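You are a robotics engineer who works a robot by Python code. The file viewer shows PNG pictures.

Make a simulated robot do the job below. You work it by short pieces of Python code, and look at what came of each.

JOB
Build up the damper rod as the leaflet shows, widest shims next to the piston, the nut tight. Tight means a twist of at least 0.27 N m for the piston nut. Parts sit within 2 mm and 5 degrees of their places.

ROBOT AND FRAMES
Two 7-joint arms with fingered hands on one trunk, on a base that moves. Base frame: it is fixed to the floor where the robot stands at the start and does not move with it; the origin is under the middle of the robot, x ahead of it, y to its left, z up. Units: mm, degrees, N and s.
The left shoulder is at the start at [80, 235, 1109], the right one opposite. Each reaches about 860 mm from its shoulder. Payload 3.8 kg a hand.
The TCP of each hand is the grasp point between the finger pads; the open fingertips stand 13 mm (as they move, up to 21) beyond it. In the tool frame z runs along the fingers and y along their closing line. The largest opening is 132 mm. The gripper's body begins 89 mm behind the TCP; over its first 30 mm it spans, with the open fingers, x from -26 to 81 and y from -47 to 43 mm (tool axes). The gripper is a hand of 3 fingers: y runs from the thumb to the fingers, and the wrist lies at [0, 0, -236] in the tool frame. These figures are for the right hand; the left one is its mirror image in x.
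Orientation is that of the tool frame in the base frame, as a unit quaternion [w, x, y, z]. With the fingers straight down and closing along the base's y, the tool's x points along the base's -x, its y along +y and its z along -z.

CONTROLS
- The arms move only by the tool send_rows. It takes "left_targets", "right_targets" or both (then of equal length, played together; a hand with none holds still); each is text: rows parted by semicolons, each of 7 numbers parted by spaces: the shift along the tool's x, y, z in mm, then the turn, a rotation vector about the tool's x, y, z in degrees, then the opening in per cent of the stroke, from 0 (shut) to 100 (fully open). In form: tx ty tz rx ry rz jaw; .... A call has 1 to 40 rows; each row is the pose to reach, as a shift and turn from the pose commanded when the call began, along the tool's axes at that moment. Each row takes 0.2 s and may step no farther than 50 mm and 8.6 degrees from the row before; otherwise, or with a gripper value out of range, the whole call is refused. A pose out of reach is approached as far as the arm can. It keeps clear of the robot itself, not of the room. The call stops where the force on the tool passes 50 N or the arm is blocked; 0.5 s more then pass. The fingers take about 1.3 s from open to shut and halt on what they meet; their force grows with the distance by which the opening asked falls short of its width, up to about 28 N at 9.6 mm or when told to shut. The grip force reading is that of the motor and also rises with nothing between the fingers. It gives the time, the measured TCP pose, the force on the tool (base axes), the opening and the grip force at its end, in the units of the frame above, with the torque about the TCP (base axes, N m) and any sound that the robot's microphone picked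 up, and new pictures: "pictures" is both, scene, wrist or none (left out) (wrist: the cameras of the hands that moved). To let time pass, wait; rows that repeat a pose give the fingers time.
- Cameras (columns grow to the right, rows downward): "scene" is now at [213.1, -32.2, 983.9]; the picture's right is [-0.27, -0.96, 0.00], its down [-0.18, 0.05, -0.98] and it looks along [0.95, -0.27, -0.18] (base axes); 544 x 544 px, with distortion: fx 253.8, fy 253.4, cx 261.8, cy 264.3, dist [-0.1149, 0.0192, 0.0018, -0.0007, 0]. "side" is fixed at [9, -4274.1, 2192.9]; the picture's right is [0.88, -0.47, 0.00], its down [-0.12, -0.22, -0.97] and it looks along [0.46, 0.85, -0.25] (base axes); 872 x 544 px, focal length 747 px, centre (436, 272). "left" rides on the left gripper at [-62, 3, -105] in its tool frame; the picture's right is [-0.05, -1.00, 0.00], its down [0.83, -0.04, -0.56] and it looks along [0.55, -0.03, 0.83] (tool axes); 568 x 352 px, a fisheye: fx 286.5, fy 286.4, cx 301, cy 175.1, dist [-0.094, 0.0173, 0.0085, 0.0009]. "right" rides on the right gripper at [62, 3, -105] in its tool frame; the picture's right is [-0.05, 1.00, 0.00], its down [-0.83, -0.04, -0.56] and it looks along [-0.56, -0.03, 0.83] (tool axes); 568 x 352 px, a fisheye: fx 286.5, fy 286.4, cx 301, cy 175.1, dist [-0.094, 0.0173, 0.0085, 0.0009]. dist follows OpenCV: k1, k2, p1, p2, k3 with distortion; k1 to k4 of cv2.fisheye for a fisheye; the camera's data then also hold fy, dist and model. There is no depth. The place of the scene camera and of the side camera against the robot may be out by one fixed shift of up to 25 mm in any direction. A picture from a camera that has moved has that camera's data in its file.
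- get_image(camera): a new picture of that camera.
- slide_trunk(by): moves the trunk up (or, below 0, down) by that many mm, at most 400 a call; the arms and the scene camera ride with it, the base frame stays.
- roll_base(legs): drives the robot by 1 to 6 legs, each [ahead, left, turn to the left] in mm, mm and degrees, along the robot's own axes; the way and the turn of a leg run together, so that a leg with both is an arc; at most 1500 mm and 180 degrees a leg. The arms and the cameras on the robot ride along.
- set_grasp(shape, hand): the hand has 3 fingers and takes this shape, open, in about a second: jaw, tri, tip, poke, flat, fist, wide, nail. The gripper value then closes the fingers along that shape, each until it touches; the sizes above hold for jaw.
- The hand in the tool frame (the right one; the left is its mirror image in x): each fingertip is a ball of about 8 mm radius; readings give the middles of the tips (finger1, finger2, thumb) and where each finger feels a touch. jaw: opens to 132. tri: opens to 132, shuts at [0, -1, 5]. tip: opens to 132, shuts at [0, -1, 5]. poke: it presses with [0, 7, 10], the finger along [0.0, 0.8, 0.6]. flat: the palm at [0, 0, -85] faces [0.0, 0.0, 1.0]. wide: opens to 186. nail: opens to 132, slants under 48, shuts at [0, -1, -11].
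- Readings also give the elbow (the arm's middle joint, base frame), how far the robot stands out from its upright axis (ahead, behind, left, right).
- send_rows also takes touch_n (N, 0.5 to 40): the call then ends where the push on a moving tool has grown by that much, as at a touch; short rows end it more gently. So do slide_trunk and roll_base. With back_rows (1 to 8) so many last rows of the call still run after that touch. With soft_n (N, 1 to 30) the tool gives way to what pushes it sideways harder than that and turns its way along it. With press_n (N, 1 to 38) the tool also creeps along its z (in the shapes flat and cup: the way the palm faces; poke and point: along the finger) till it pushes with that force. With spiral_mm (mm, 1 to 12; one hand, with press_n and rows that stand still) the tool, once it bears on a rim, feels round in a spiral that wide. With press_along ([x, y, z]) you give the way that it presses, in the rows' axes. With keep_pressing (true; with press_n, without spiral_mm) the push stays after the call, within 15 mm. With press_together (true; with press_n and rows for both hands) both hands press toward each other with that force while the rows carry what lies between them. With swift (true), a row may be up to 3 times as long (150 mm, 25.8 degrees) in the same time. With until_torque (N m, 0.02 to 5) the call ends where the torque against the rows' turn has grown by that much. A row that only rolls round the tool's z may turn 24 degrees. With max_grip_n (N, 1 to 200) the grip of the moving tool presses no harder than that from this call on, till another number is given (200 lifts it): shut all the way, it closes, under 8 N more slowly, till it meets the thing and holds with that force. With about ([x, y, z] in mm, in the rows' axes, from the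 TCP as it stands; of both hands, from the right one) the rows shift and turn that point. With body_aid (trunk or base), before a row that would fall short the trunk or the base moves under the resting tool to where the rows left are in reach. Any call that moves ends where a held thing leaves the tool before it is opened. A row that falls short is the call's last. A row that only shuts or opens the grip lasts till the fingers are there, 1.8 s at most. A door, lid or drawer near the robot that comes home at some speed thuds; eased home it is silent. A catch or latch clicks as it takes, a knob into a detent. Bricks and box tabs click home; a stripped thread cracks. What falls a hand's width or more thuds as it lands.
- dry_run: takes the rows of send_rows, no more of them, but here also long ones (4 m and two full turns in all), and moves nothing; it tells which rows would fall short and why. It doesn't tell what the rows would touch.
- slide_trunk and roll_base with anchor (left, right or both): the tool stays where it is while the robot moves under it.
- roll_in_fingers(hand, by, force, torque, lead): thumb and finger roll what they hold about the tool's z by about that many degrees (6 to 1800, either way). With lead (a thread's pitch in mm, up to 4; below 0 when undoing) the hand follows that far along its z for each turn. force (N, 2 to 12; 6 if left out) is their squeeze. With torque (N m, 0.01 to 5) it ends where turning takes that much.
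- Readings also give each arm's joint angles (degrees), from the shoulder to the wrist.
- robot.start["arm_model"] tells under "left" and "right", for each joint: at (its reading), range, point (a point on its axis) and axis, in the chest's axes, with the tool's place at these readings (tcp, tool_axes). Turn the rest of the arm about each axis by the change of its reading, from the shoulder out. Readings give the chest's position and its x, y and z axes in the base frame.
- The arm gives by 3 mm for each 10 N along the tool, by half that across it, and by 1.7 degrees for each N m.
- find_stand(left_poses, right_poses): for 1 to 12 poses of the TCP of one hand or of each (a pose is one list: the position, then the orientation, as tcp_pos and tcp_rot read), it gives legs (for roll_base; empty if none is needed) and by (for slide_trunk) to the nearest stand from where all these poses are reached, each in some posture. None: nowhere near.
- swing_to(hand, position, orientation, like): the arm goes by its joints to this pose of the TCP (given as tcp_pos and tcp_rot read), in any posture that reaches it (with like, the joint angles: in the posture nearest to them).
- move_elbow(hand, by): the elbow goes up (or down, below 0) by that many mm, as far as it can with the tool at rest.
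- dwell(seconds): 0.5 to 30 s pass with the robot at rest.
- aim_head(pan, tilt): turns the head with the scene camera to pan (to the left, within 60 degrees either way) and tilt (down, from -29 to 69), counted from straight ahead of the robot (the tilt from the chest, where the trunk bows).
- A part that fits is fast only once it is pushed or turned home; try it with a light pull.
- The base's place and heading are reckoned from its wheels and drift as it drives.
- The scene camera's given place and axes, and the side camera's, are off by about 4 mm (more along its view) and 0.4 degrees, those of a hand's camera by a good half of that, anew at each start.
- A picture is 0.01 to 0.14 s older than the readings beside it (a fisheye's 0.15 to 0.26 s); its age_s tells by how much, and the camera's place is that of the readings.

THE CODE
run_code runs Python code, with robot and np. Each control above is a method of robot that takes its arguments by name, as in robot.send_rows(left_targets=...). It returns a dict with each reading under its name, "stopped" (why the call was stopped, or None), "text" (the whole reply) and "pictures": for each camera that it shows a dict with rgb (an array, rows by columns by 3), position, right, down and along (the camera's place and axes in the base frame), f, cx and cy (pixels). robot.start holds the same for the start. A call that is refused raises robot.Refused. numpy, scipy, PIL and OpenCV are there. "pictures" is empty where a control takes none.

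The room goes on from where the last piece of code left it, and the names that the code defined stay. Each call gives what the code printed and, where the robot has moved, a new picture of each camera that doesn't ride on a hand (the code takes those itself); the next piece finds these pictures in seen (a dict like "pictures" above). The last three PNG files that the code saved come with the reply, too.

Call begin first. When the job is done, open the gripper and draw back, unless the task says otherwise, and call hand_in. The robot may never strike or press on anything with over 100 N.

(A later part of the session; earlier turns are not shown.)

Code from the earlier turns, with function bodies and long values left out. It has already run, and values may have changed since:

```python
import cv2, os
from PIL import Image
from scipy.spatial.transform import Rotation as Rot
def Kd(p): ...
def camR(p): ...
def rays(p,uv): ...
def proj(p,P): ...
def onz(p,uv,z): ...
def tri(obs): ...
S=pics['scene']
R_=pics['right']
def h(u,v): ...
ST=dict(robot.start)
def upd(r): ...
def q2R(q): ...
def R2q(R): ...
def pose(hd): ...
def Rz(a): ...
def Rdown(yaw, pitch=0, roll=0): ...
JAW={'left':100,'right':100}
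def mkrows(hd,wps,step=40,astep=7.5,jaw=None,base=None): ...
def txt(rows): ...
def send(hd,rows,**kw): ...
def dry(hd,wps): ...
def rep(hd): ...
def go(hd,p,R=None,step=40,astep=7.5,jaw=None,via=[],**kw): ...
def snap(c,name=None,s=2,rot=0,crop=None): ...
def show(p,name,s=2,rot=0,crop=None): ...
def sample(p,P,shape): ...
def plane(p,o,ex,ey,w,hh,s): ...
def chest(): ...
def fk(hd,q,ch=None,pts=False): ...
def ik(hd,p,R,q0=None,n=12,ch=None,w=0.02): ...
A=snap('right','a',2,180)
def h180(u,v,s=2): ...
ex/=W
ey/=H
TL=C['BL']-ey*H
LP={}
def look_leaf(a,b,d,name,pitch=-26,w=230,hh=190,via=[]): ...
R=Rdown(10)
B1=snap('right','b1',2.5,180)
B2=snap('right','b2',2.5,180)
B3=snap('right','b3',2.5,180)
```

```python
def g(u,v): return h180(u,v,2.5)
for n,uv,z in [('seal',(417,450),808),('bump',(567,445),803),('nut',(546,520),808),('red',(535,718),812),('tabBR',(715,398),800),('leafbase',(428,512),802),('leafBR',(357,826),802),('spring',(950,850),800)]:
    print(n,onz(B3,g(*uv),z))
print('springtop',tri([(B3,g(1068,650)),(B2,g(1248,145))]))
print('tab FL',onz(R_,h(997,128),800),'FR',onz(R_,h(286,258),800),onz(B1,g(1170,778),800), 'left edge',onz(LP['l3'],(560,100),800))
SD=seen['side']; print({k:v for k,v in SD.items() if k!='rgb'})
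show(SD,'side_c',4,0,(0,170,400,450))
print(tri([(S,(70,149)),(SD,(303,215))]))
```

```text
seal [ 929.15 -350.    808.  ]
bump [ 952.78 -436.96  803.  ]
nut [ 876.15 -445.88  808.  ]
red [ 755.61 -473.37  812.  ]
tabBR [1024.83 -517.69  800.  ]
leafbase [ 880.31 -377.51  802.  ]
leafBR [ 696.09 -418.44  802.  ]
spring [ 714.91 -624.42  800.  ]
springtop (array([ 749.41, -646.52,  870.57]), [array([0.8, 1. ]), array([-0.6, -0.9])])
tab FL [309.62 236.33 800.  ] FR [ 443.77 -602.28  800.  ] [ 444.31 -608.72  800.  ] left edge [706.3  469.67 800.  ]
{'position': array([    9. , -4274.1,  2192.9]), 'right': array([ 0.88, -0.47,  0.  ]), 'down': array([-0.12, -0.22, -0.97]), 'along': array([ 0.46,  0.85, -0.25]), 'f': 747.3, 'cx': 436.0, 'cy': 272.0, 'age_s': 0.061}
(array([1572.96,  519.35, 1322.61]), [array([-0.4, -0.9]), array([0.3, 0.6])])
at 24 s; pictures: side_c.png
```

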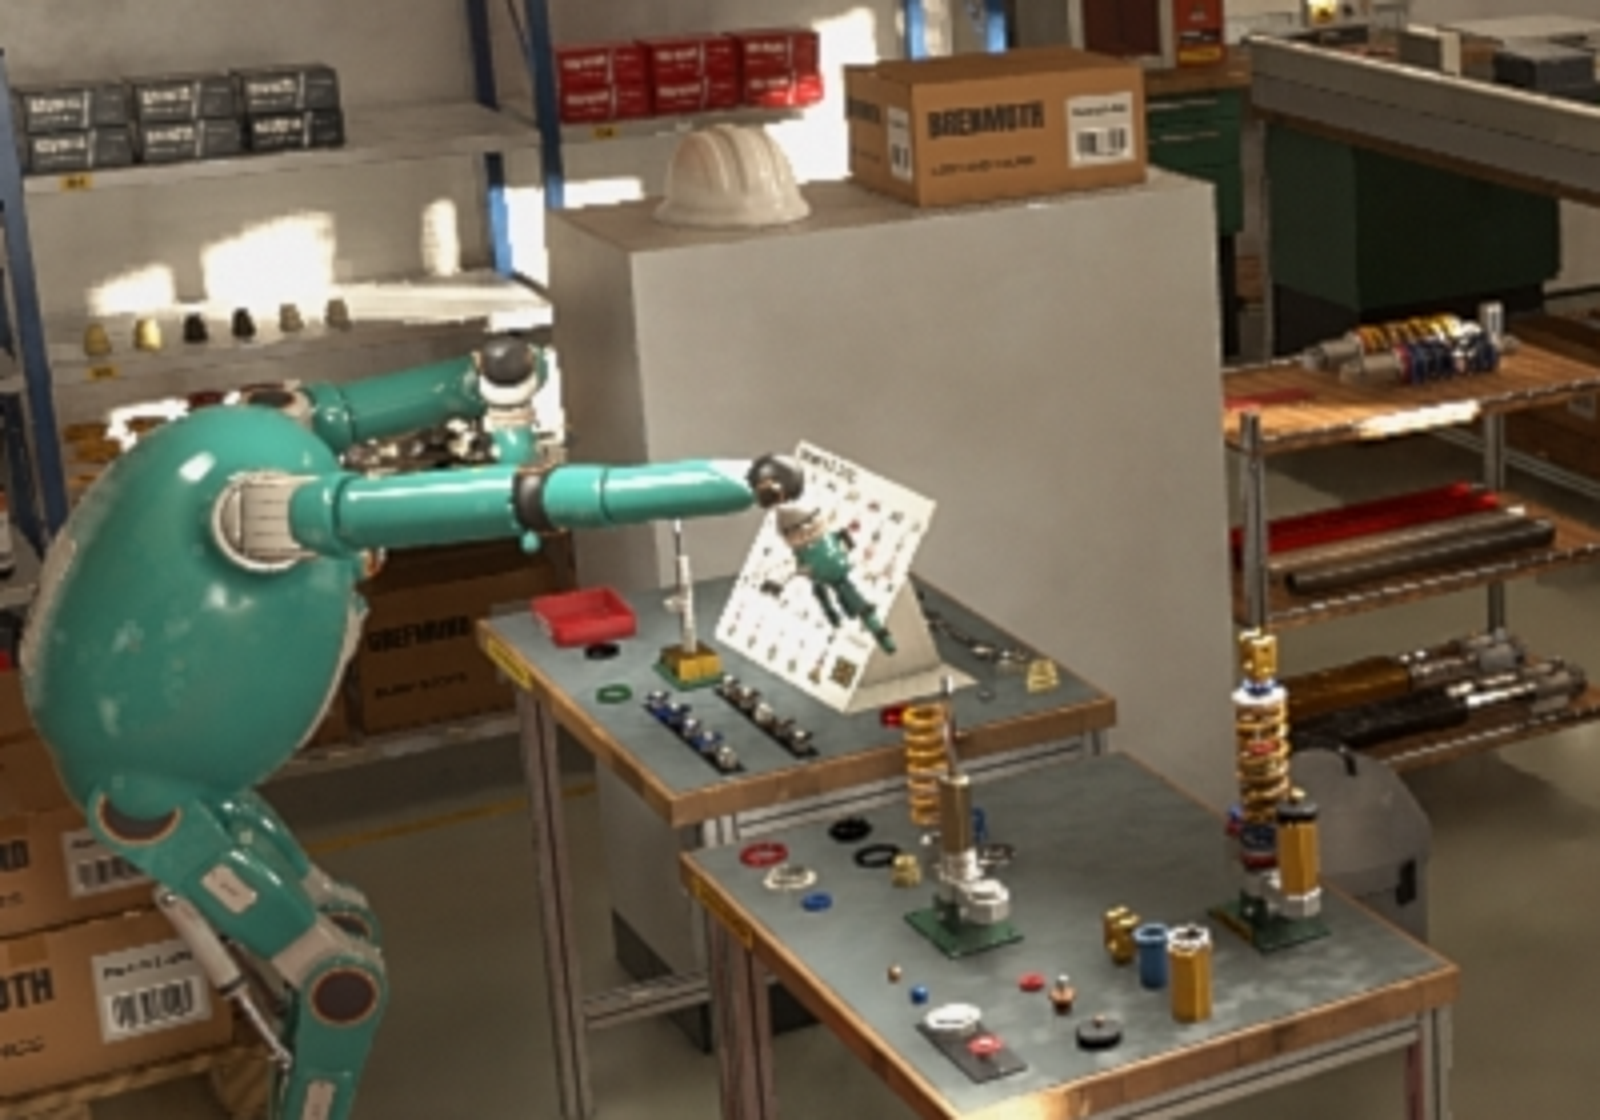

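```python
print('cab',onz(SD,(158.5,233),1322),onz(SD,(137,222),1322),onz(SD,(303,215),1322))
for nm,P,R in [('seal v',[929,-350,815],Rdown(30)),('seal 30',[929,-350,815],Rdown(50,-30)),('bump v',[953,-437,815],Rdown(20)),('bump 30',[953,-437,815],Rdown(20,-30)),('nut',[876,-446,808],Rdown(20)),('red',[755,-473,808],Rdown(20))]:
    r=robot.find_stand(right_poses=[P+R2q(R)]); print(nm,r['text'])
go('right',[560,-480,1000],Rdown(10,-10)); rep('right')
```

```text
cab [ 622.46  355.01 1322.  ] [ 557.34  799.45 1322.  ] [1579.68  545.54 1322.  ]
seal v legs: [[150.0, -75.0, 0.0], [0.0, 0.0, 60.0]]
by: 0.0
seal 30 legs: [[150.0, -75.0, 0.0], [0.0, 0.0, 60.0]]
by: 0.0
bump v legs: None
by: None
bump 30 legs: [[150.0, -75.0, 0.0], [0.0, 0.0, 60.0]]
by: 0.0
nut legs: [[150.0, -75.0, 0.0], [0.0, 0.0, 60.0]]
by: 0.0
red legs: [[150.0, -75.0, 0.0], [0.0, 0.0, 60.0]]
by: 0.0
right t 26.2 pos [ 561.2 -481.8 1000.5] z [ 0.17  0.03 -0.98] yaw 9.6 F [-0.1, 1.0, -0.1] T [-0.03, -0.01, 0.01] w 131.9 gf 0.1 q [101.4, 91.5, -65.7, 76.6, -80.5, 89.9, 91.2]
at 26 s; pictures: scene, side
```

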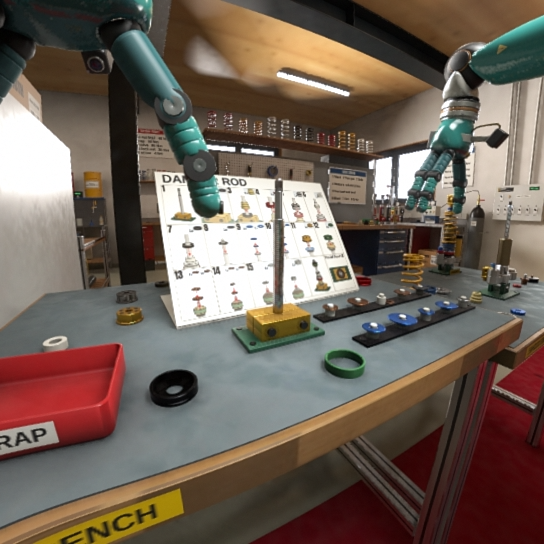

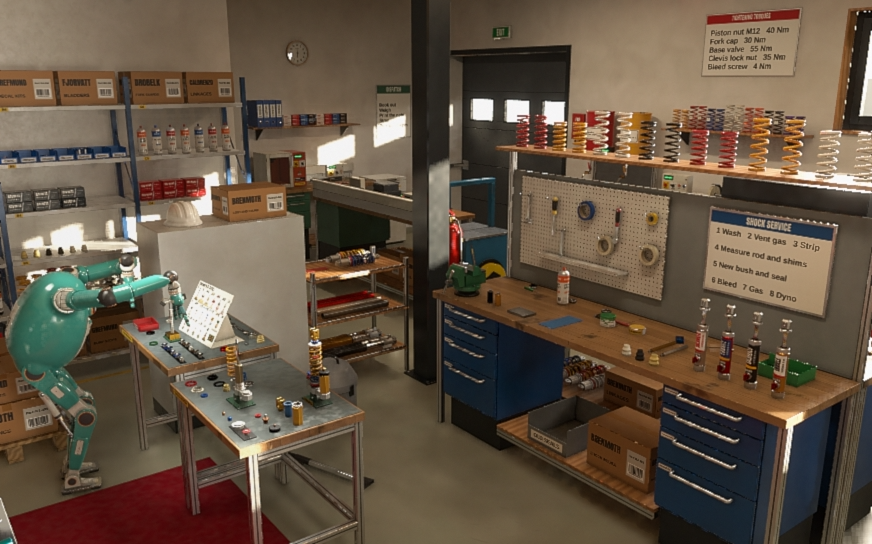

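```python
go('left',[440,80,1000],Rdown(170),via=[([400,60,1000],Rdown(85))]); rep('left'); print(ST['left_elbow'])
L1=snap('left','a',2.5,180)
go('left',[600,80,980],Rdown(185,20)); rep('left'); print(ST['left_elbow'])
L2=snap('left','b',2.5,180)
```

```text
left t 31.4 pos [ 440.    81.5 1002.1] z [-0.  0. -1.] yaw 170.1 F [0.0, 0.1, 0.1] T [0.0, 0.0, -0.03] w 132.0 gf 0.1 q [121.6, 56.9, -74.9, 108.2, -72.1, 92.3, 159.1]
[356.2, 367.1, 1217.7]
left t 32.9 pos [599.5  78.1 978.1] z [ 0.34  0.03 -0.94] yaw -175.0 F [0.2, 0.5, -0.2] T [0.02, 0.01, -0.02] w 132.0 gf 0.0 q [119.5, 49.7, -80.3, 90.7, -95.8, 83.1, 163.1]
[374.3, 332.9, 1194.6]
at 33 s; pictures: scene, side, a.png, b.png
```

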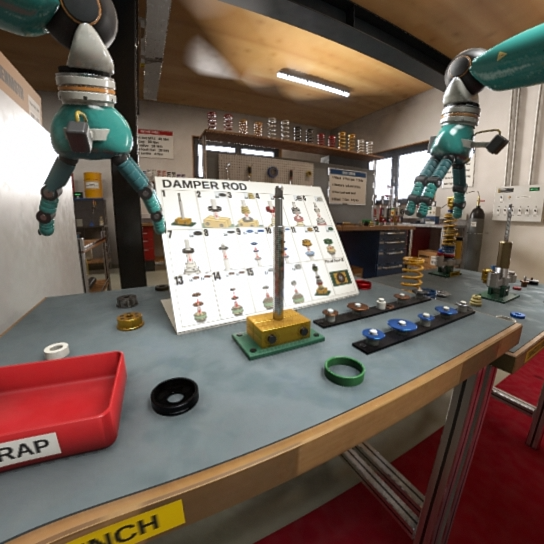

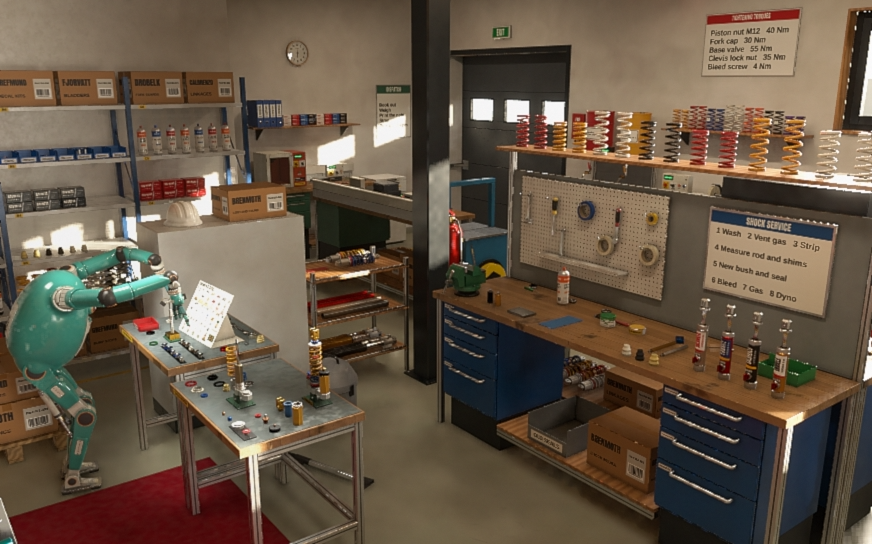

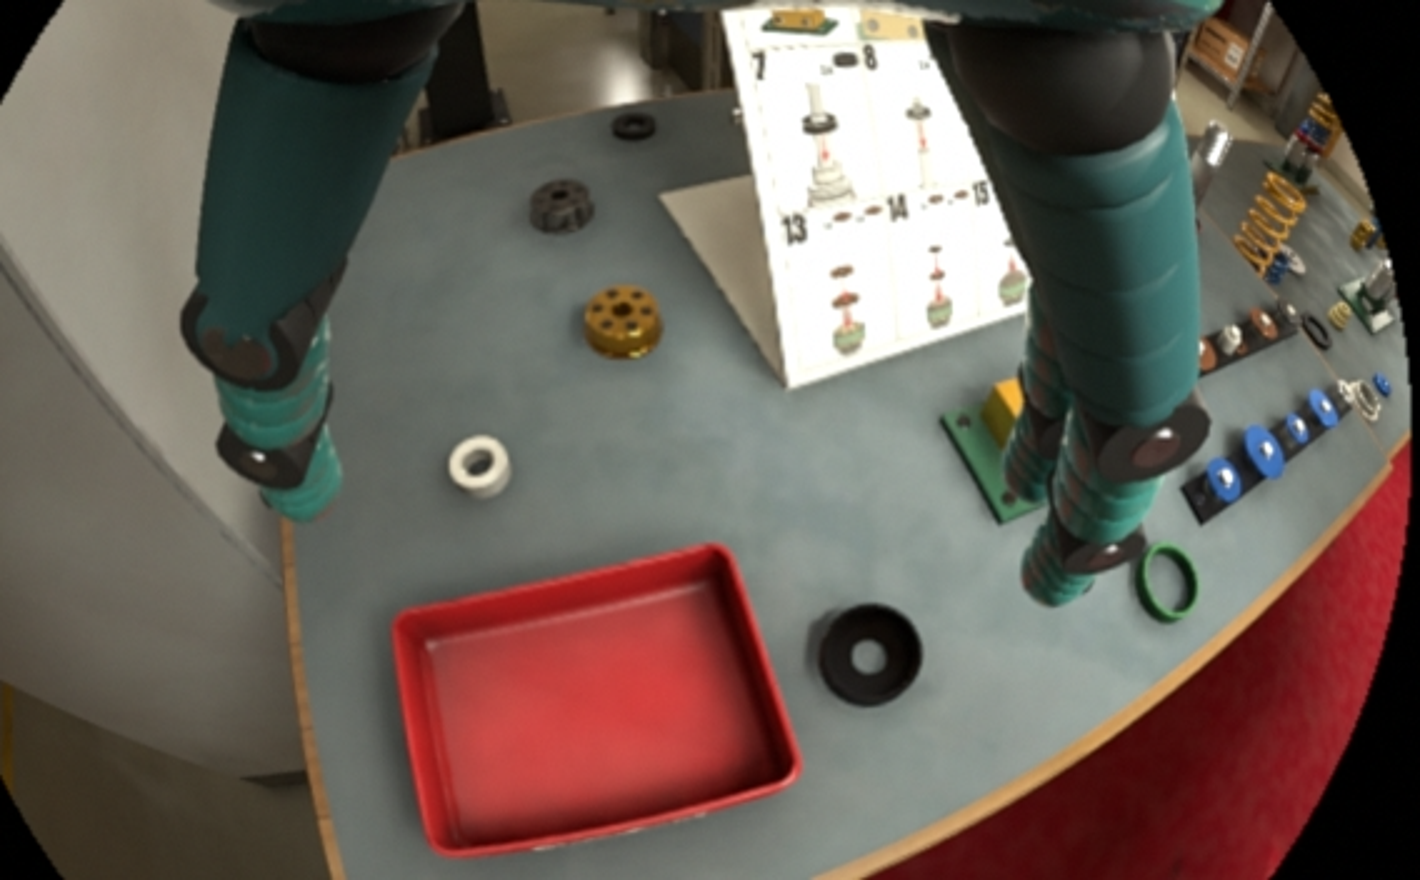

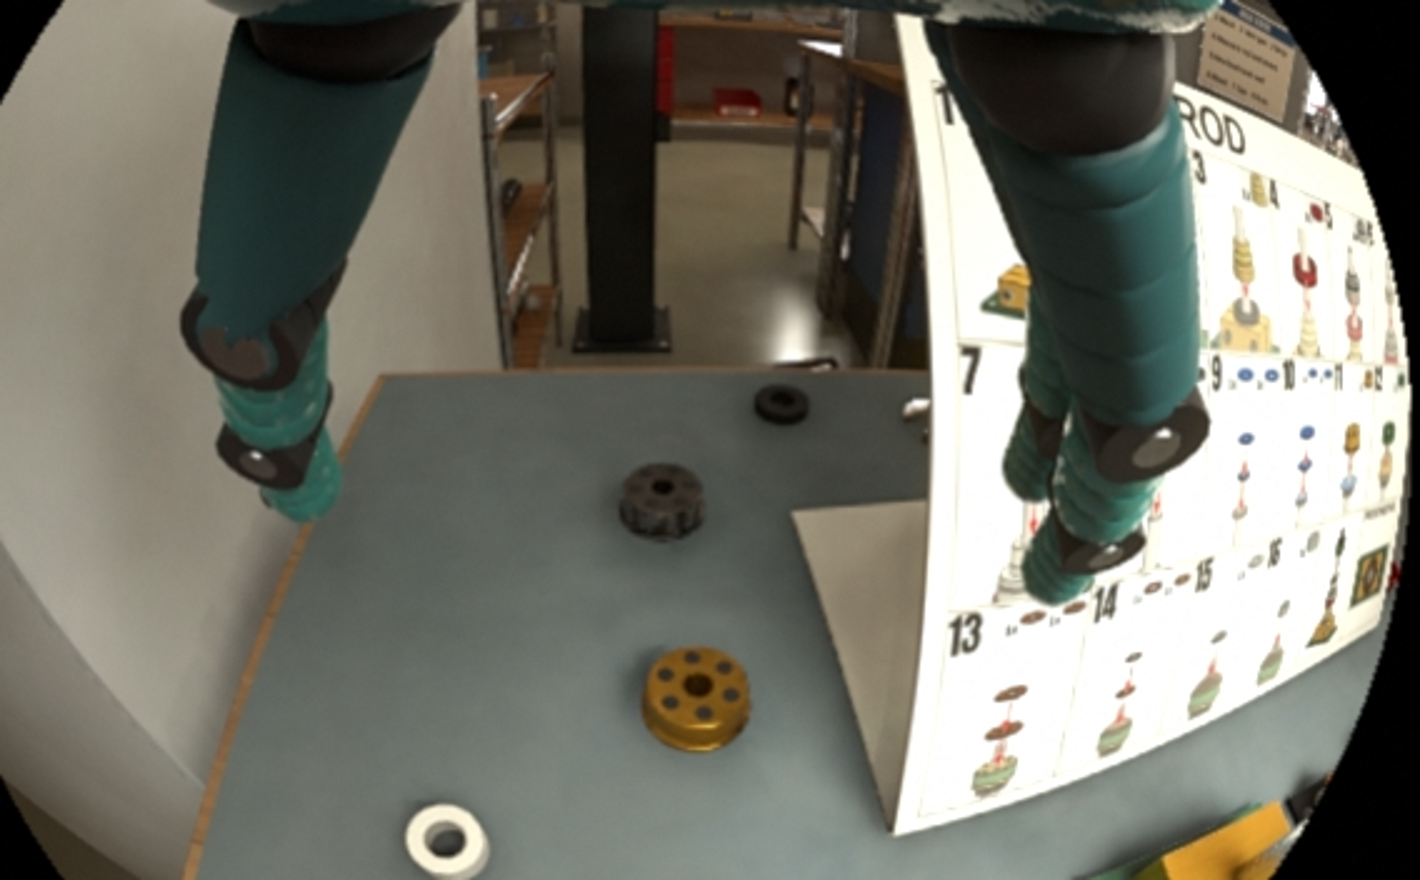

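```python
for n,a,b in [('piston',(622,310),(698,684)),('spacer',(478,461),(443,840)),('ring',(634,123),(782,400)),('old',(562,194),(662,487)),('leafrear',(660,197),(792,513))]:
    print(n,tri([(L1,g(*a)),(L2,g(*b))]))
print(onz(L2,g(380,376),800),onz(L2,g(782,400),807),onz(L1,g(870,655),803))
go('left',[420,130,1020],Rdown(150))
def grip(hd,j,n=1,**kw):
    return send(hd,[[0,0,0,0,0,0,j]]*n,**kw)
ims=[]
for sh in ['tip','tri','nail']:
    r=upd(robot.set_grasp(shape=sh,hand='right')); print(sh,r['right_grip_width'],r['right_fingertips'])
    for j in [50,35,25,15,0]:
        r=grip('right',j); print('  ',j,r['right_grip_width'],r['right_finger_force'],r['right_fingertips'])
        if j in(25,0): ims.append(snap('right')['rgb'][::-1,::-1])
Image.fromarray(np.vstack([np.hstack(ims[i:i+2]) for i in (0,2,4)])).save('a.png')
```

```text
piston (array([696.44,  75.75, 775.91]), [array([-2.6, -0.3]), array([3.4, 1.1])])
spacer (array([590.29, 166.57, 779.84]), [array([-1.4, -0.6]), array([1.6, 1.2])])
ring (array([1118.63,   32.1 ,  667.62]), [array([-2.5,  0.1]), array([2.9, 0.4])])
old (array([889.85, 117.83, 732.63]), [array([-1.1, -0.6]), array([1.2, 1. ])])
leafrear (array([867.49,  30.33, 737.59]), [array([-2.9,  0.2]), array([3.6, 0.4])])
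[897.99 328.72 800.  ] [897.55  39.22 807.  ] [451.13 -11.38 803.  ]
tip 131.9 [[12.3, 74.0, 5.1], [-12.7, 73.6, 4.9], [0.7, -74.7, 3.3]]
   50 65.7 0.2 [[12.4, 39.8, 5.3], [-12.1, 40.2, 4.9], [0.1, -42.6, 4.0]]
   35 45.2 0.1 [[11.6, 30.0, 4.9], [-12.4, 30.2, 5.0], [0.2, -31.9, 4.4]]
   25 32.7 0.1 [[12.1, 24.2, 5.6], [-12.6, 23.4, 5.3], [-0.7, -24.7, 3.2]]
   15 19.7 0.0 [[11.8, 16.0, 5.6], [-11.8, 16.1, 4.6], [-0.4, -17.5, 2.3]]
   0 0.2 27.9 [[12.4, 2.7, 3.0], [-12.3, 2.7, 2.8], [-0.1, -0.9, 1.5]]
tri 131.7 [[12.2, 65.0, 8.7], [-12.3, 65.0, 7.5], [-0.4, -70.1, 6.7]]
   50 66.4 0.0 [[12.2, 40.6, 5.4], [-12.3, 41.1, 5.4], [0.2, -43.3, 3.1]]
   35 46.2 0.0 [[11.3, 31.1, 4.8], [-12.5, 30.8, 4.8], [0.0, -32.0, 4.2]]
   25 32.6 0.1 [[12.1, 24.7, 5.4], [-11.8, 24.4, 4.9], [0.1, -26.3, 3.8]]
   15 18.8 0.0 [[12.2, 14.5, 5.0], [-12.2, 14.6, 5.5], [-0.6, -16.8, 1.4]]
   0 0.1 27.7 [[12.0, 3.6, 3.9], [-11.8, 3.5, 4.0], [0.3, -1.7, 2.4]]
nail 131.2 [[11.9, 65.5, 7.9], [-12.1, 65.1, 7.3], [0.4, -70.1, 5.6]]
   50 66.1 0.0 [[12.3, 36.8, 0.7], [-12.7, 35.9, 1.5], [-0.1, -37.2, 0.5]]
   35 47.4 0.0 [[11.8, 31.3, -11.7], [-12.0, 31.1, -11.2], [0.3, -31.6, -10.5]]
   25 31.9 0.0 [[12.1, 23.7, -11.9], [-11.9, 22.6, -11.6], [0.1, -25.1, -11.8]]
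   15 19.3 0.0 [[11.7, 17.4, -10.1], [-11.9, 17.4, -10.4], [-0.3, -18.5, -11.8]]
   0 0.0 27.5 [[12.5, 2.1, -13.3], [-12.3, 2.0, -13.0], [0.2, -5.6, -15.4]]
at 58 s; pictures: scene, side, a.png
```

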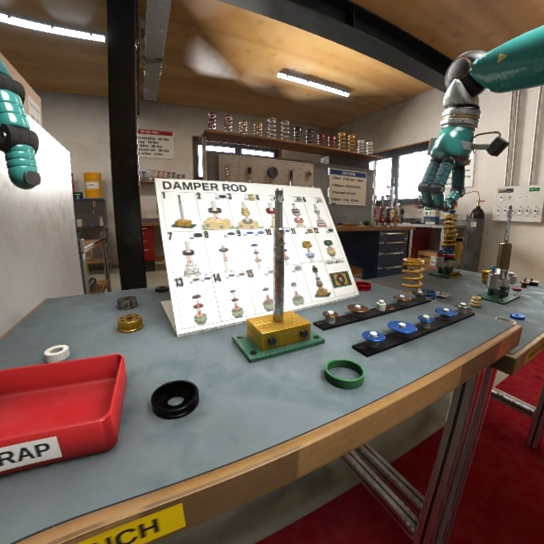

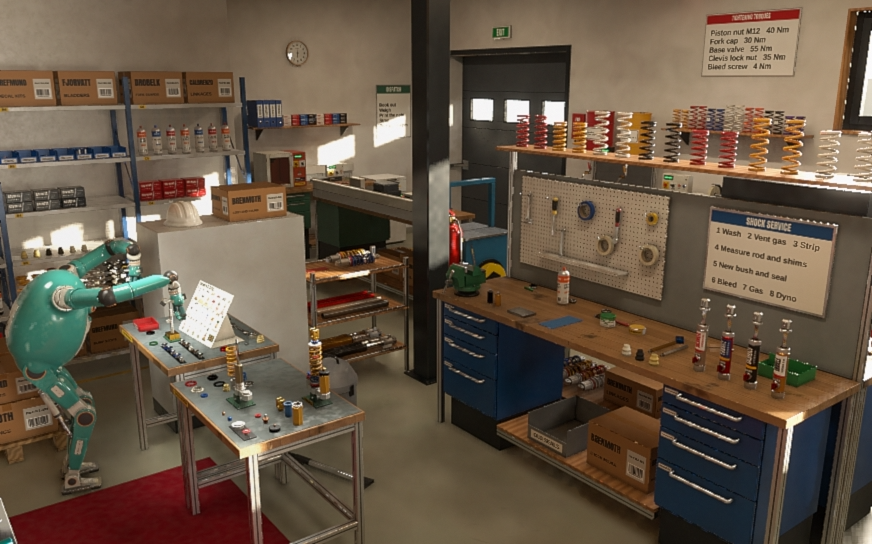

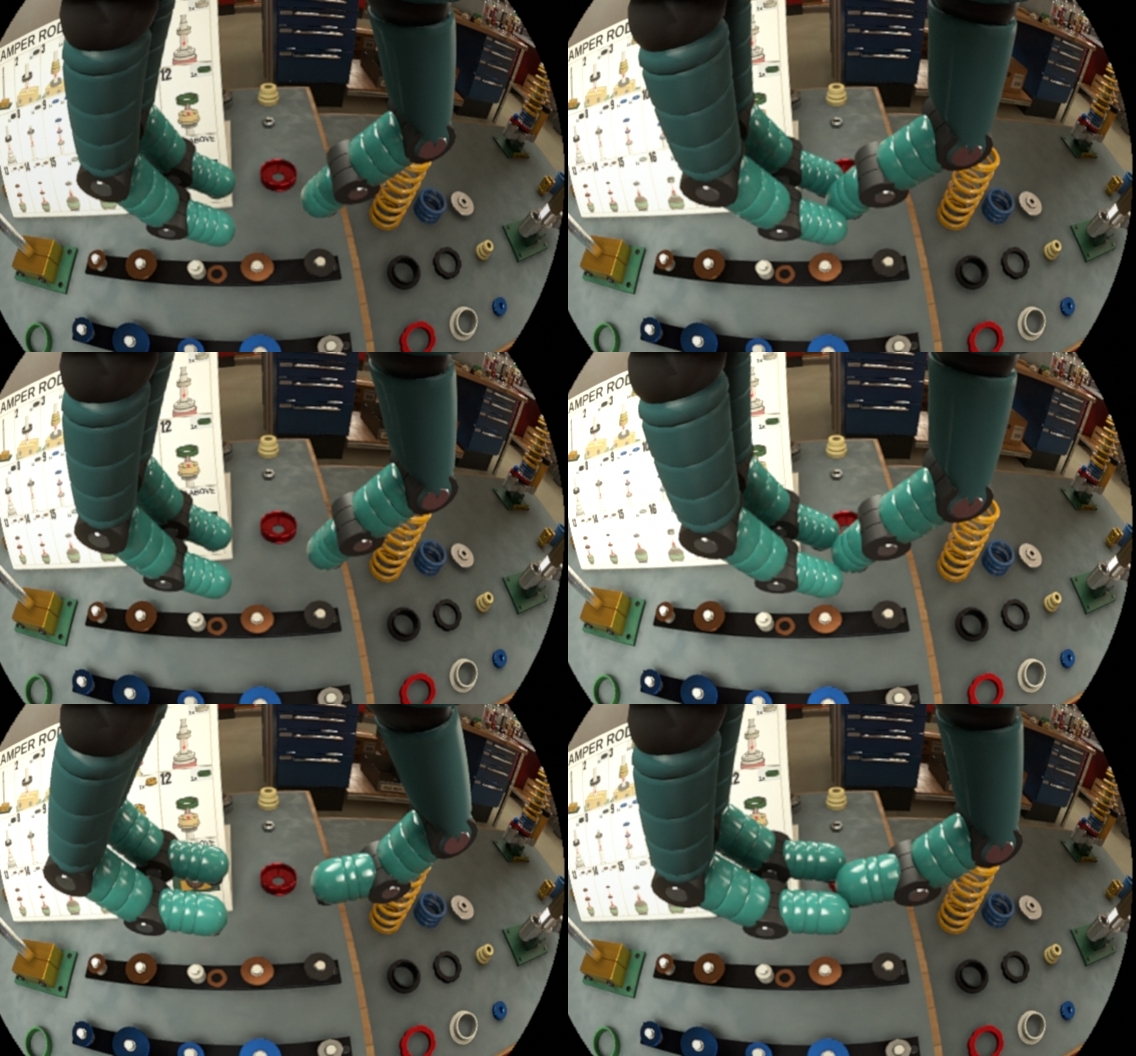

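```python
upd(robot.set_grasp(shape='jaw',hand='right')); JAW['right']=100
def dwell(s=0.5): return upd(robot.dwell(seconds=s))
def snapq(c,name=None,**k):
    dwell(0.5); return snap(c,name,**k)
go('right',[548,-159,1050],Rdown(0),via=[([548,-400,1070],Rdown(10)),([548,-200,1070],Rdown(5))])
CAL=[]
for yaw,dz in [(0,0),(45,0),(90,0),(135,0),(180,0),(180,40),(90,40),(0,40)]:
    go('right',[548,-159,1050+dz],Rdown(yaw)); CAL.append(snapq('right')); rep('right')
def montage(ps,name,cols=2,s=1,crop=None,flip=True):
    ims=[]
    for p in ps:
        a=p['rgb'] if isinstance(p,dict) else p
        if crop: a=a[crop[1]:crop[3],crop[0]:crop[2]]
        if flip: a=a[::-1,::-1]
        ims.append(cv2.resize(np.ascontiguousarray(a),None,fx=s,fy=s,interpolation=cv2.INTER_CUBIC))
    while len(ims)%cols: ims.append(np.zeros_like(ims[0]))
    Image.fromarray(np.vstack([np.hstack(ims[i:i+cols]) for i in range(0,len(ims),cols)])).save(name+'.png')
montage(CAL,'a',2,1)
montage(CAL,'b',4,4,crop=(255,60,345,200))
```

```text
right t 62.7 pos [ 549.5 -159.4 1049.7] z [ 0.  0. -1.] yaw 0.0 F [0.1, -0.8, -0.2] T [0.0, -0.01, 0.02] w 132.1 gf 0.1 q [115.6, 57.0, -68.5, 82.4, -78.3, 102.6, 143.1]
right t 65.0 pos [ 548.1 -161.7 1051. ] z [-0.   -0.01 -1.  ] yaw 45.3 F [-0.1, 0.2, 0.7] T [0.0, 0.01, 0.0] w 132.1 gf 0.0 q [117.2, 57.3, -69.9, 82.3, -77.3, 102.7, 98.0]
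right t 67.0 pos [ 546.9 -157.4 1048.9] z [-0.  0. -1.] yaw 89.8 F [0.5, 0.4, 0.2] T [-0.02, 0.01, 0.01] w 132.1 gf 0.0 q [115.1, 56.6, -66.5, 82.5, -78.9, 104.0, 54.0]
right t 69.4 pos [ 548.  -159.6 1049.1] z [-0.  0. -1.] yaw 135.0 F [-0.7, 0.8, -0.9] T [-0.05, 0.04, 0.0] w 132.1 gf 0.0 q [115.2, 56.9, -68.0, 82.3, -78.4, 102.9, 8.1]
right t 71.7 pos [ 549.7 -158.8 1050.8] z [-0.  0. -1.] yaw 180.0 F [0.1, -0.2, -0.3] T [-0.01, 0.01, -0.02] w 132.1 gf 0.0 q [113.7, 55.9, -65.0, 81.7, -80.0, 104.8, -36.7]
right t 72.8 pos [ 547.9 -160.9 1090.3] z [ 0.01 -0.   -1.  ] yaw 180.0 F [0.2, 0.1, -0.9] T [0.02, 0.0, -0.02] w 132.1 gf 0.2 q [117.6, 55.4, -64.0, 78.5, -78.9, 108.8, -37.5]
right t 76.3 pos [ 547.6 -156.2 1089.1] z [-0.   -0.01 -1.  ] yaw 90.3 F [1.3, 0.2, -0.2] T [0.0, 0.0, 0.0] w 132.1 gf 0.1 q [120.0, 55.6, -68.6, 78.1, -76.2, 106.6, 52.0]
right t 79.8 pos [ 548.5 -159.7 1090.9] z [-0.  0. -1.] yaw -0.2 F [0.0, -0.6, 0.5] T [0.01, 0.0, 0.01] w 132.1 gf 0.1 q [123.1, 57.0, -74.0, 77.9, -73.1, 103.7, 141.0]
at 80 s; pictures: scene, side, a.png, b.png
```

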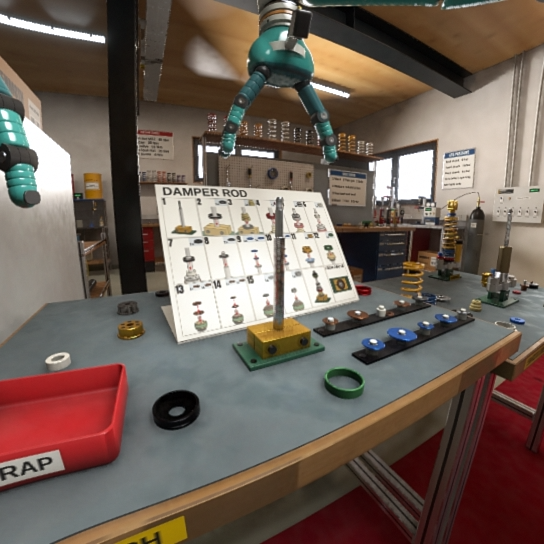

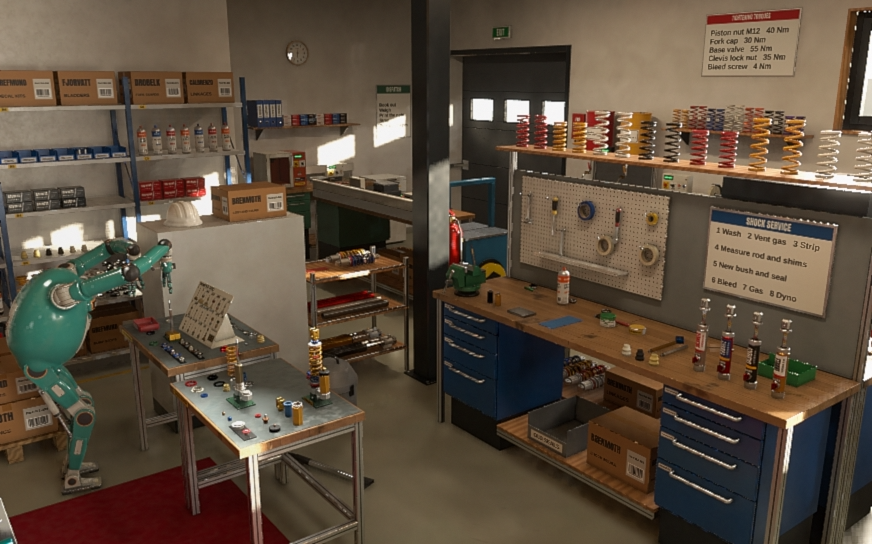

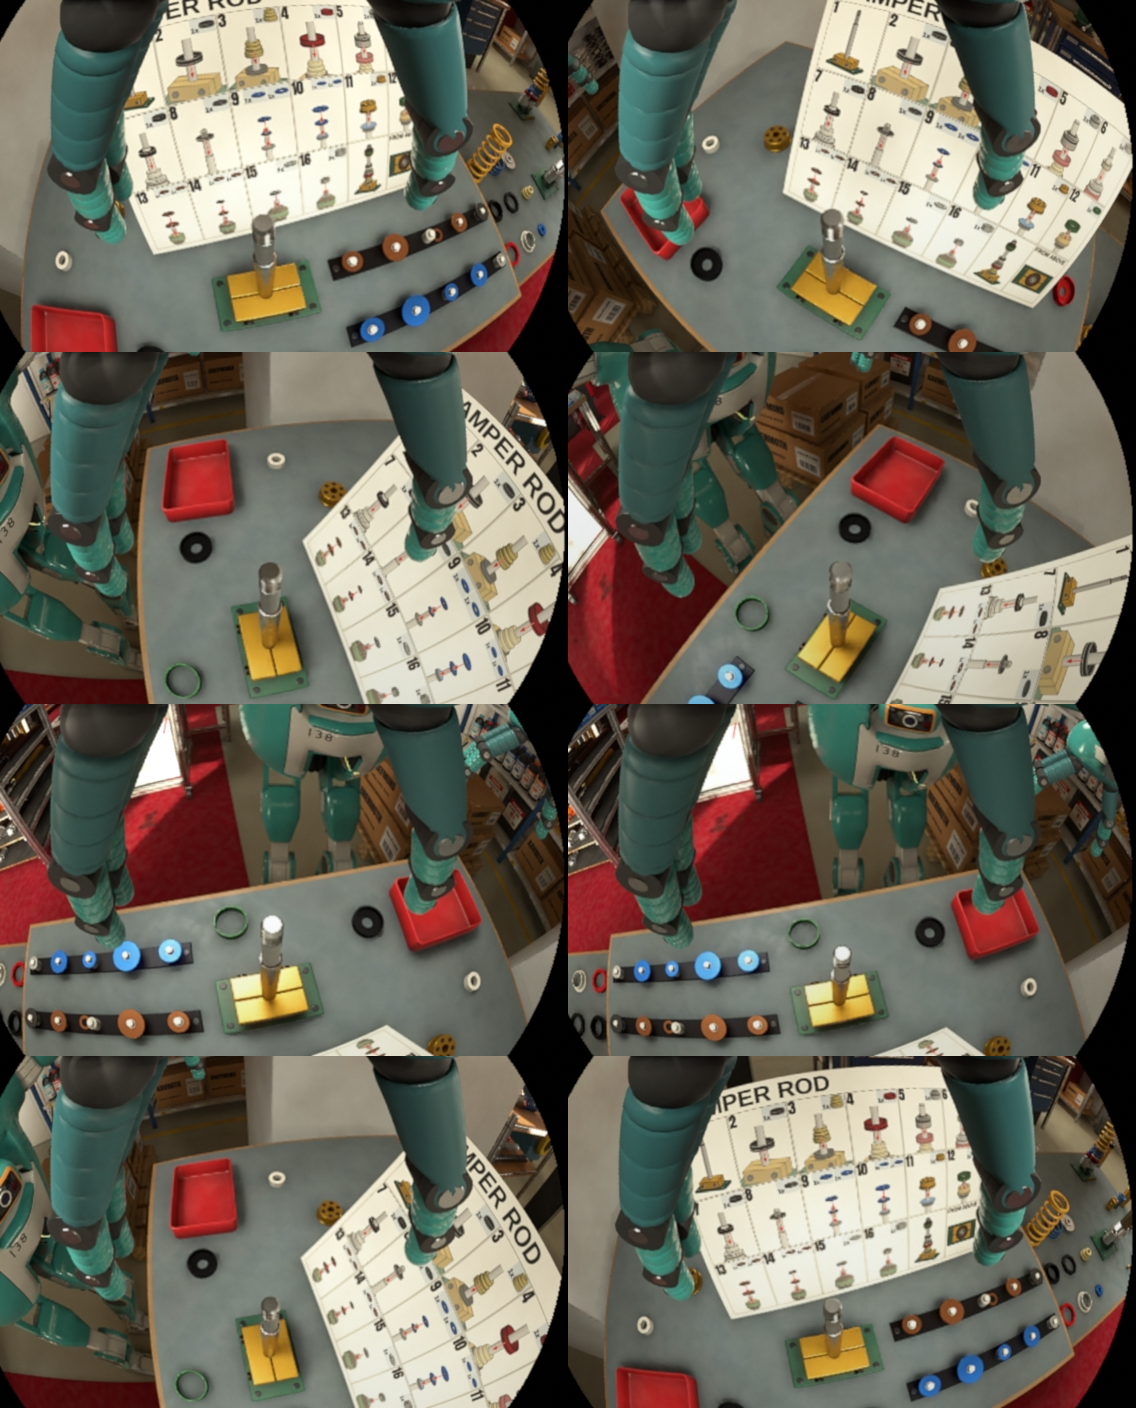

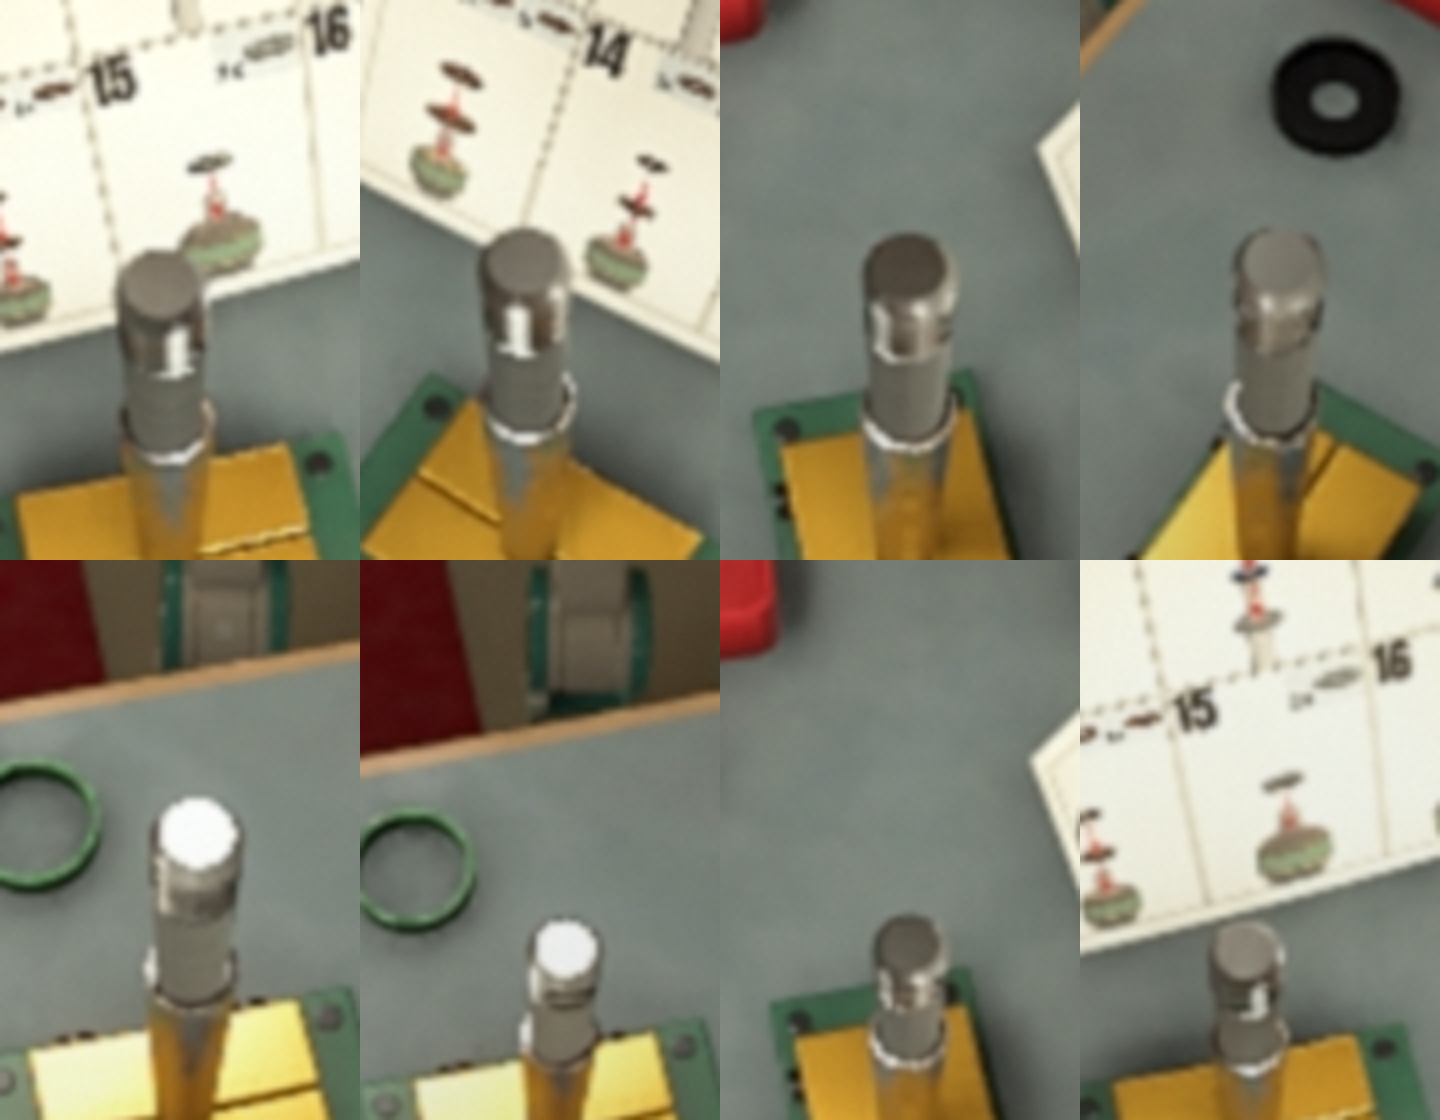

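```python
def gray(a): return cv2.cvtColor(a,cv2.COLOR_RGB2GRAY).astype(np.float32)
def patch(p,P,e1,e2,hs,s=2):
    return plane(p,np.array(P)-hs*np.array(e1)-hs*np.array(e2),e1,e2,2*hs,2*hs,s)
def teal(a):
    a=a.astype(float); return ((a[...,1]>a[...,0]*1.35+6)&(a[...,2]>a[...,0]*1.3+6)&(a[...,1]>a[...,2]*0.85))
def visible(p,P,m=14):
    uv=proj(p,P)[0]; c=(np.array(P)-p['position'])@camR(p).T
    return m<uv[0]<568-m and m<uv[1]<352-m and c[2]>0.62*np.linalg.norm(c)
def track(P,e1,e2,imgs,hs=13,sr=7,s=2,thr=0.85,ref=None):
    n=np.cross(e1,e2); sc=[]
    for i,p in enumerate(imgs):
        if not visible(p,P): continue
        d=p['position']-P; D=np.linalg.norm(d); cs=abs(d@n)/D
        if cs<0.45: continue
        if teal(patch(p,P,e1,e2,hs+2,1)).mean()>0.01: continue
        sc.append((cs/D,i))
    if len(sc)<3: return {}
    sc.sort(reverse=True); ri=sc[len(sc)//3][1] if ref is None else ref
    T=gray(patch(imgs[ri],P,e1,e2,hs,s)); out={}
    T=cv2.GaussianBlur(T,(0,0),1.5)
    for _,i in sc:
        I=cv2.GaussianBlur(gray(patch(imgs[i],P,e1,e2,hs+sr,s)),(0,0),1.5)
        c=cv2.matchTemplate(I,T,cv2.TM_CCOEFF_NORMED); _,mx,_,(x,y)=cv2.minMaxLoc(c)
        if mx<thr or x in(0,c.shape[1]-1) or y in (0,c.shape[0]-1): continue
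        fx=x+0.5*(c[y,x-1]-c[y,x+1])/(c[y,x-1]-2*c[y,x]+c[y,x+1]); fy=y+0.5*(c[y-1,x]-c[y+1,x])/(c[y-1,x]-2*c[y,x]+c[y+1,x])
        out[i]=proj(imgs[i],P+(fx/s-sr)*np.array(e1)+(fy/s-sr)*np.array(e2))[0]
    return out
IM=CAL+[A,B1,B2,B3]+[LP[k] for k in ['l1','l2','l3','l4','l5','l6','l7','tmp']]
mos=gray(plane(A,TL,ex,ey,426,303,2))
cs=cv2.goodFeaturesToTrack(cv2.GaussianBlur(mos,(0,0),2),90,0.01,36).reshape(-1,2)/2
PTS=[];OBS=[]
for a,b in cs:
    if a<14 or a>412 or b<14 or b>290: continue
    P=TL+ex*a+ey*b; o=track(P,ex,ey,IM)
    if len(o)>=4: PTS.append(P); OBS.append(o)
print(len(PTS),sum(map(len,OBS)))
X_=np.array([1.,0,0]);Y_=np.array([0,1.,0])
def f1(u,v): return (567-u,351-v)
extra=[onz(CAL[0],f1(*uv),z) for uv,z in [((352,261),817),((395,247),817),((459,221),817),((372,329),817),((415,311),817),((451,292),817),((479,274),817),((223,289),808),((228,321),808),((311,305),808),((302,267),808),((62,260),808)]]+[np.array([451,-11,803.]),onz(CAL[2],f1(183,681-352),808)]
for P in extra:
    o=track(P,X_,Y_,IM,hs=26 if P[2]>810 or P[0]<460 else 10,thr=0.8); print(P,len(o))
    if len(o)>=3: PTS.append(P);OBS.append(o)
rod={}
for i,(u,v) in enumerate([(160,284),(525-360,260),(906-720,263),(1277-1080,262),(198,833-560),(565-360,948-560),(906-720,938-560),(1246-1080,950-560)]):
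    rod[i]=np.array([255+90-(u+.5)/4-.5,60+140-(v+.5)/4-.5])
PTS.append(np.array([548,-159,1022.]));OBS.append(rod)
print(tri([(CAL[i],rod[i]) for i in rod]))
from scipy.sparse import lil_matrix
def corr(p,m,d=None):
    q=dict(p); Rc=camR(p); pos=p['position']+Rc.T@m[:3]; Rc=Rot.from_rotvec(m[3:6],degrees=True).as_matrix()@Rc
    if d is not None:
        t=p['tcp'][0]; D=Rot.from_rotvec(d[3:],degrees=True).as_matrix(); pos=t+D@(pos-t)+d[:3]; Rc=Rc@D.T
    q['position']=pos; q['right'],q['down'],q['along']=Rc
    if len(m)>6: q['f']=p['f']*(1+m[6]/100); q['fy']=p['fy']*(1+m[6]/100); q['cx']=p['cx']+m[7]; q['cy']=p['cy']+m[8]
    return q
def BA(IM,PTS,OBS,sp=0.7,sr=0.2,sig=0.3):
    n=len(IM); N=len(PTS); per=[[(j,o[i]) for j,o in enumerate(OBS) if i in o] for i in range(n)]
    def f(x):
        m=x[:9]; d=x[9:9+6*n].reshape(n,6); X=x[9+6*n:].reshape(N,3); r=[]
        for i in range(n):
            if per[i]: r.append(((proj(corr(IM[i],m,d[i]),X[[j for j,_ in per[i]]])-np.array([u for _,u in per[i]]))/sig).ravel())
        return np.r_[np.concatenate(r),(d/np.r_[[sp]*3,[sr]*3]).ravel(),m/np.array([3,3,3,.5,.5,.5,.5,1,1])]
    x0=np.r_[np.zeros(9+6*n),np.array(PTS).ravel()]; nr=len(f(x0)); Sp=lil_matrix((nr,len(x0))); k=0
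    for i in range(n):
        for j,_ in per[i]:
            Sp[k:k+2,:9]=1; Sp[k:k+2,9+6*i:15+6*i]=1; Sp[k:k+2,9+6*n+3*j:12+6*n+3*j]=1; k+=2
    no=k
    for i in range(6*n): Sp[k,9+i]=1;k+=1
    for i in range(9): Sp[k,i]=1;k+=1
    from scipy.optimize._numdiff import approx_derivative,group_columns
    gr=group_columns(Sp); x=x0
    for it in range(12):
        r=f(x); J=approx_derivative(f,x,method='2-point',abs_step=1e-4,sparsity=(Sp,gr)).toarray()
        w=np.ones(nr); w[:no]=1/np.sqrt(1+(r[:no]/2)**2) if it>2 else 1
        x=x-np.linalg.solve((J*w[:,None]**2).T@J+1e-6*np.eye(len(x)),(J*w[:,None]**2).T@r)
    r=f(x); print('median px',np.median(abs(r[:no]))*sig)
    Cv=np.linalg.inv((J*w[:,None]**2).T@J); print('sd',np.sqrt(np.diag(Cv))[:9])
    return x[:9],x[9:9+6*n].reshape(n,6),x[9+6*n:].reshape(N,3)
mR,dR,XR=BA(IM,PTS,OBS)
print(mR);print(dR);print(XR[-15:])
```

```text
50 360
[ 577.42 -270.59  817.  ] 4
[ 587.96 -336.44  817.  ] 2
[ 610.1 -470.5  817. ] 5
[ 482.77 -285.57  817.  ] 2
[ 492.16 -350.46  817.  ] 2
[ 502.81 -418.01  817.  ] 2
[ 514.66 -485.2   817.  ] 2
[ 554.35 -108.25  808.  ] 5
[ 512.46 -113.46  808.  ] 7
[ 527.78 -213.94  808.  ] 4
[ 578.93 -207.15  808.  ] 5
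[575.91 158.16 808.  ] 6
[451. -11. 803.] 6
[ 443.19 -209.16  808.  ] 5
(array([ 548.55, -157.57, 1018.97]), [array([2.9, 1. ]), array([1.3, 1.1]), array([1.6, 0.3]), array([ 0.1, -2.4]), array([ 3.3, -1. ]), array([1.5, 1.4]), array([ 0.8, -1.1]), array([2.7, 1. ])])
median px 0.05418108336249361
sd [0.28 0.67 0.83 0.1  0.12 0.08 0.14 0.47 0.39]
[ 0.9   3.09  3.32  0.11 -0.22  0.01 -0.04  0.11  0.37]
[[-0.14  0.02  0.28  0.09 -0.04  0.07]
 [ 0.41  0.12 -0.29 -0.05 -0.05  0.04]
 [-0.28 -0.04  0.94  0.18  0.04  0.1 ]
 [ 0.9  -0.02  0.48 -0.09 -0.08 -0.07]
 [-0.55 -0.32  0.41 -0.06 -0.01 -0.04]
 [-0.76  0.54  0.33 -0.04 -0.02 -0.02]
 [ 0.11 -1.35 -0.02  0.11  0.13 -0.06]
 [-0.48  0.1  -1.03 -0.02  0.01 -0.04]
 [-0.05  0.3   0.15  0.03 -0.07  0.08]
 [ 0.87  0.69 -0.29  0.06  0.05  0.04]
 [-0.64 -0.33 -0.22 -0.1   0.13  0.14]
 [ 0.55 -0.1   0.33  0.05 -0.1  -0.12]
 [-1.5   0.64 -1.59  0.06  0.18 -0.04]
 [ 0.76 -0.2   1.32 -0.07 -0.04 -0.1 ]
 [-0.4   0.07  0.04 -0.11  0.13 -0.  ]
 [ 0.97 -0.79 -0.92  0.04 -0.07 -0.03]
 [-0.59  1.   -0.15 -0.02 -0.03 -0.06]
 [ 0.49 -1.13  0.96 -0.08 -0.   -0.08]
 [ 0.02  0.17 -0.37 -0.01  0.02  0.02]
 [ 0.3   0.65 -0.34  0.03 -0.03  0.13]]
[[ 724.45 -394.98  857.98]
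 [ 677.04  -25.95  924.45]
 [ 708.29 -225.6   897.92]
 [ 758.67 -271.75  963.93]
 [ 735.66 -390.99  879.3 ]
 [ 581.33 -267.04  819.19]
 [ 613.39 -465.54  821.69]
 [ 556.84 -108.79  819.16]
 [ 515.47 -119.45  835.62]
 [ 528.7  -206.83  840.23]
 [ 578.76 -202.64  823.15]
 [ 577.96  154.36  813.58]
 [ 449.33   -8.01  807.28]
 [ 442.2  -207.44  812.98]
 [ 547.64 -157.8  1028.54]]
at 80 s; pictures: none, as the robot has not moved
```

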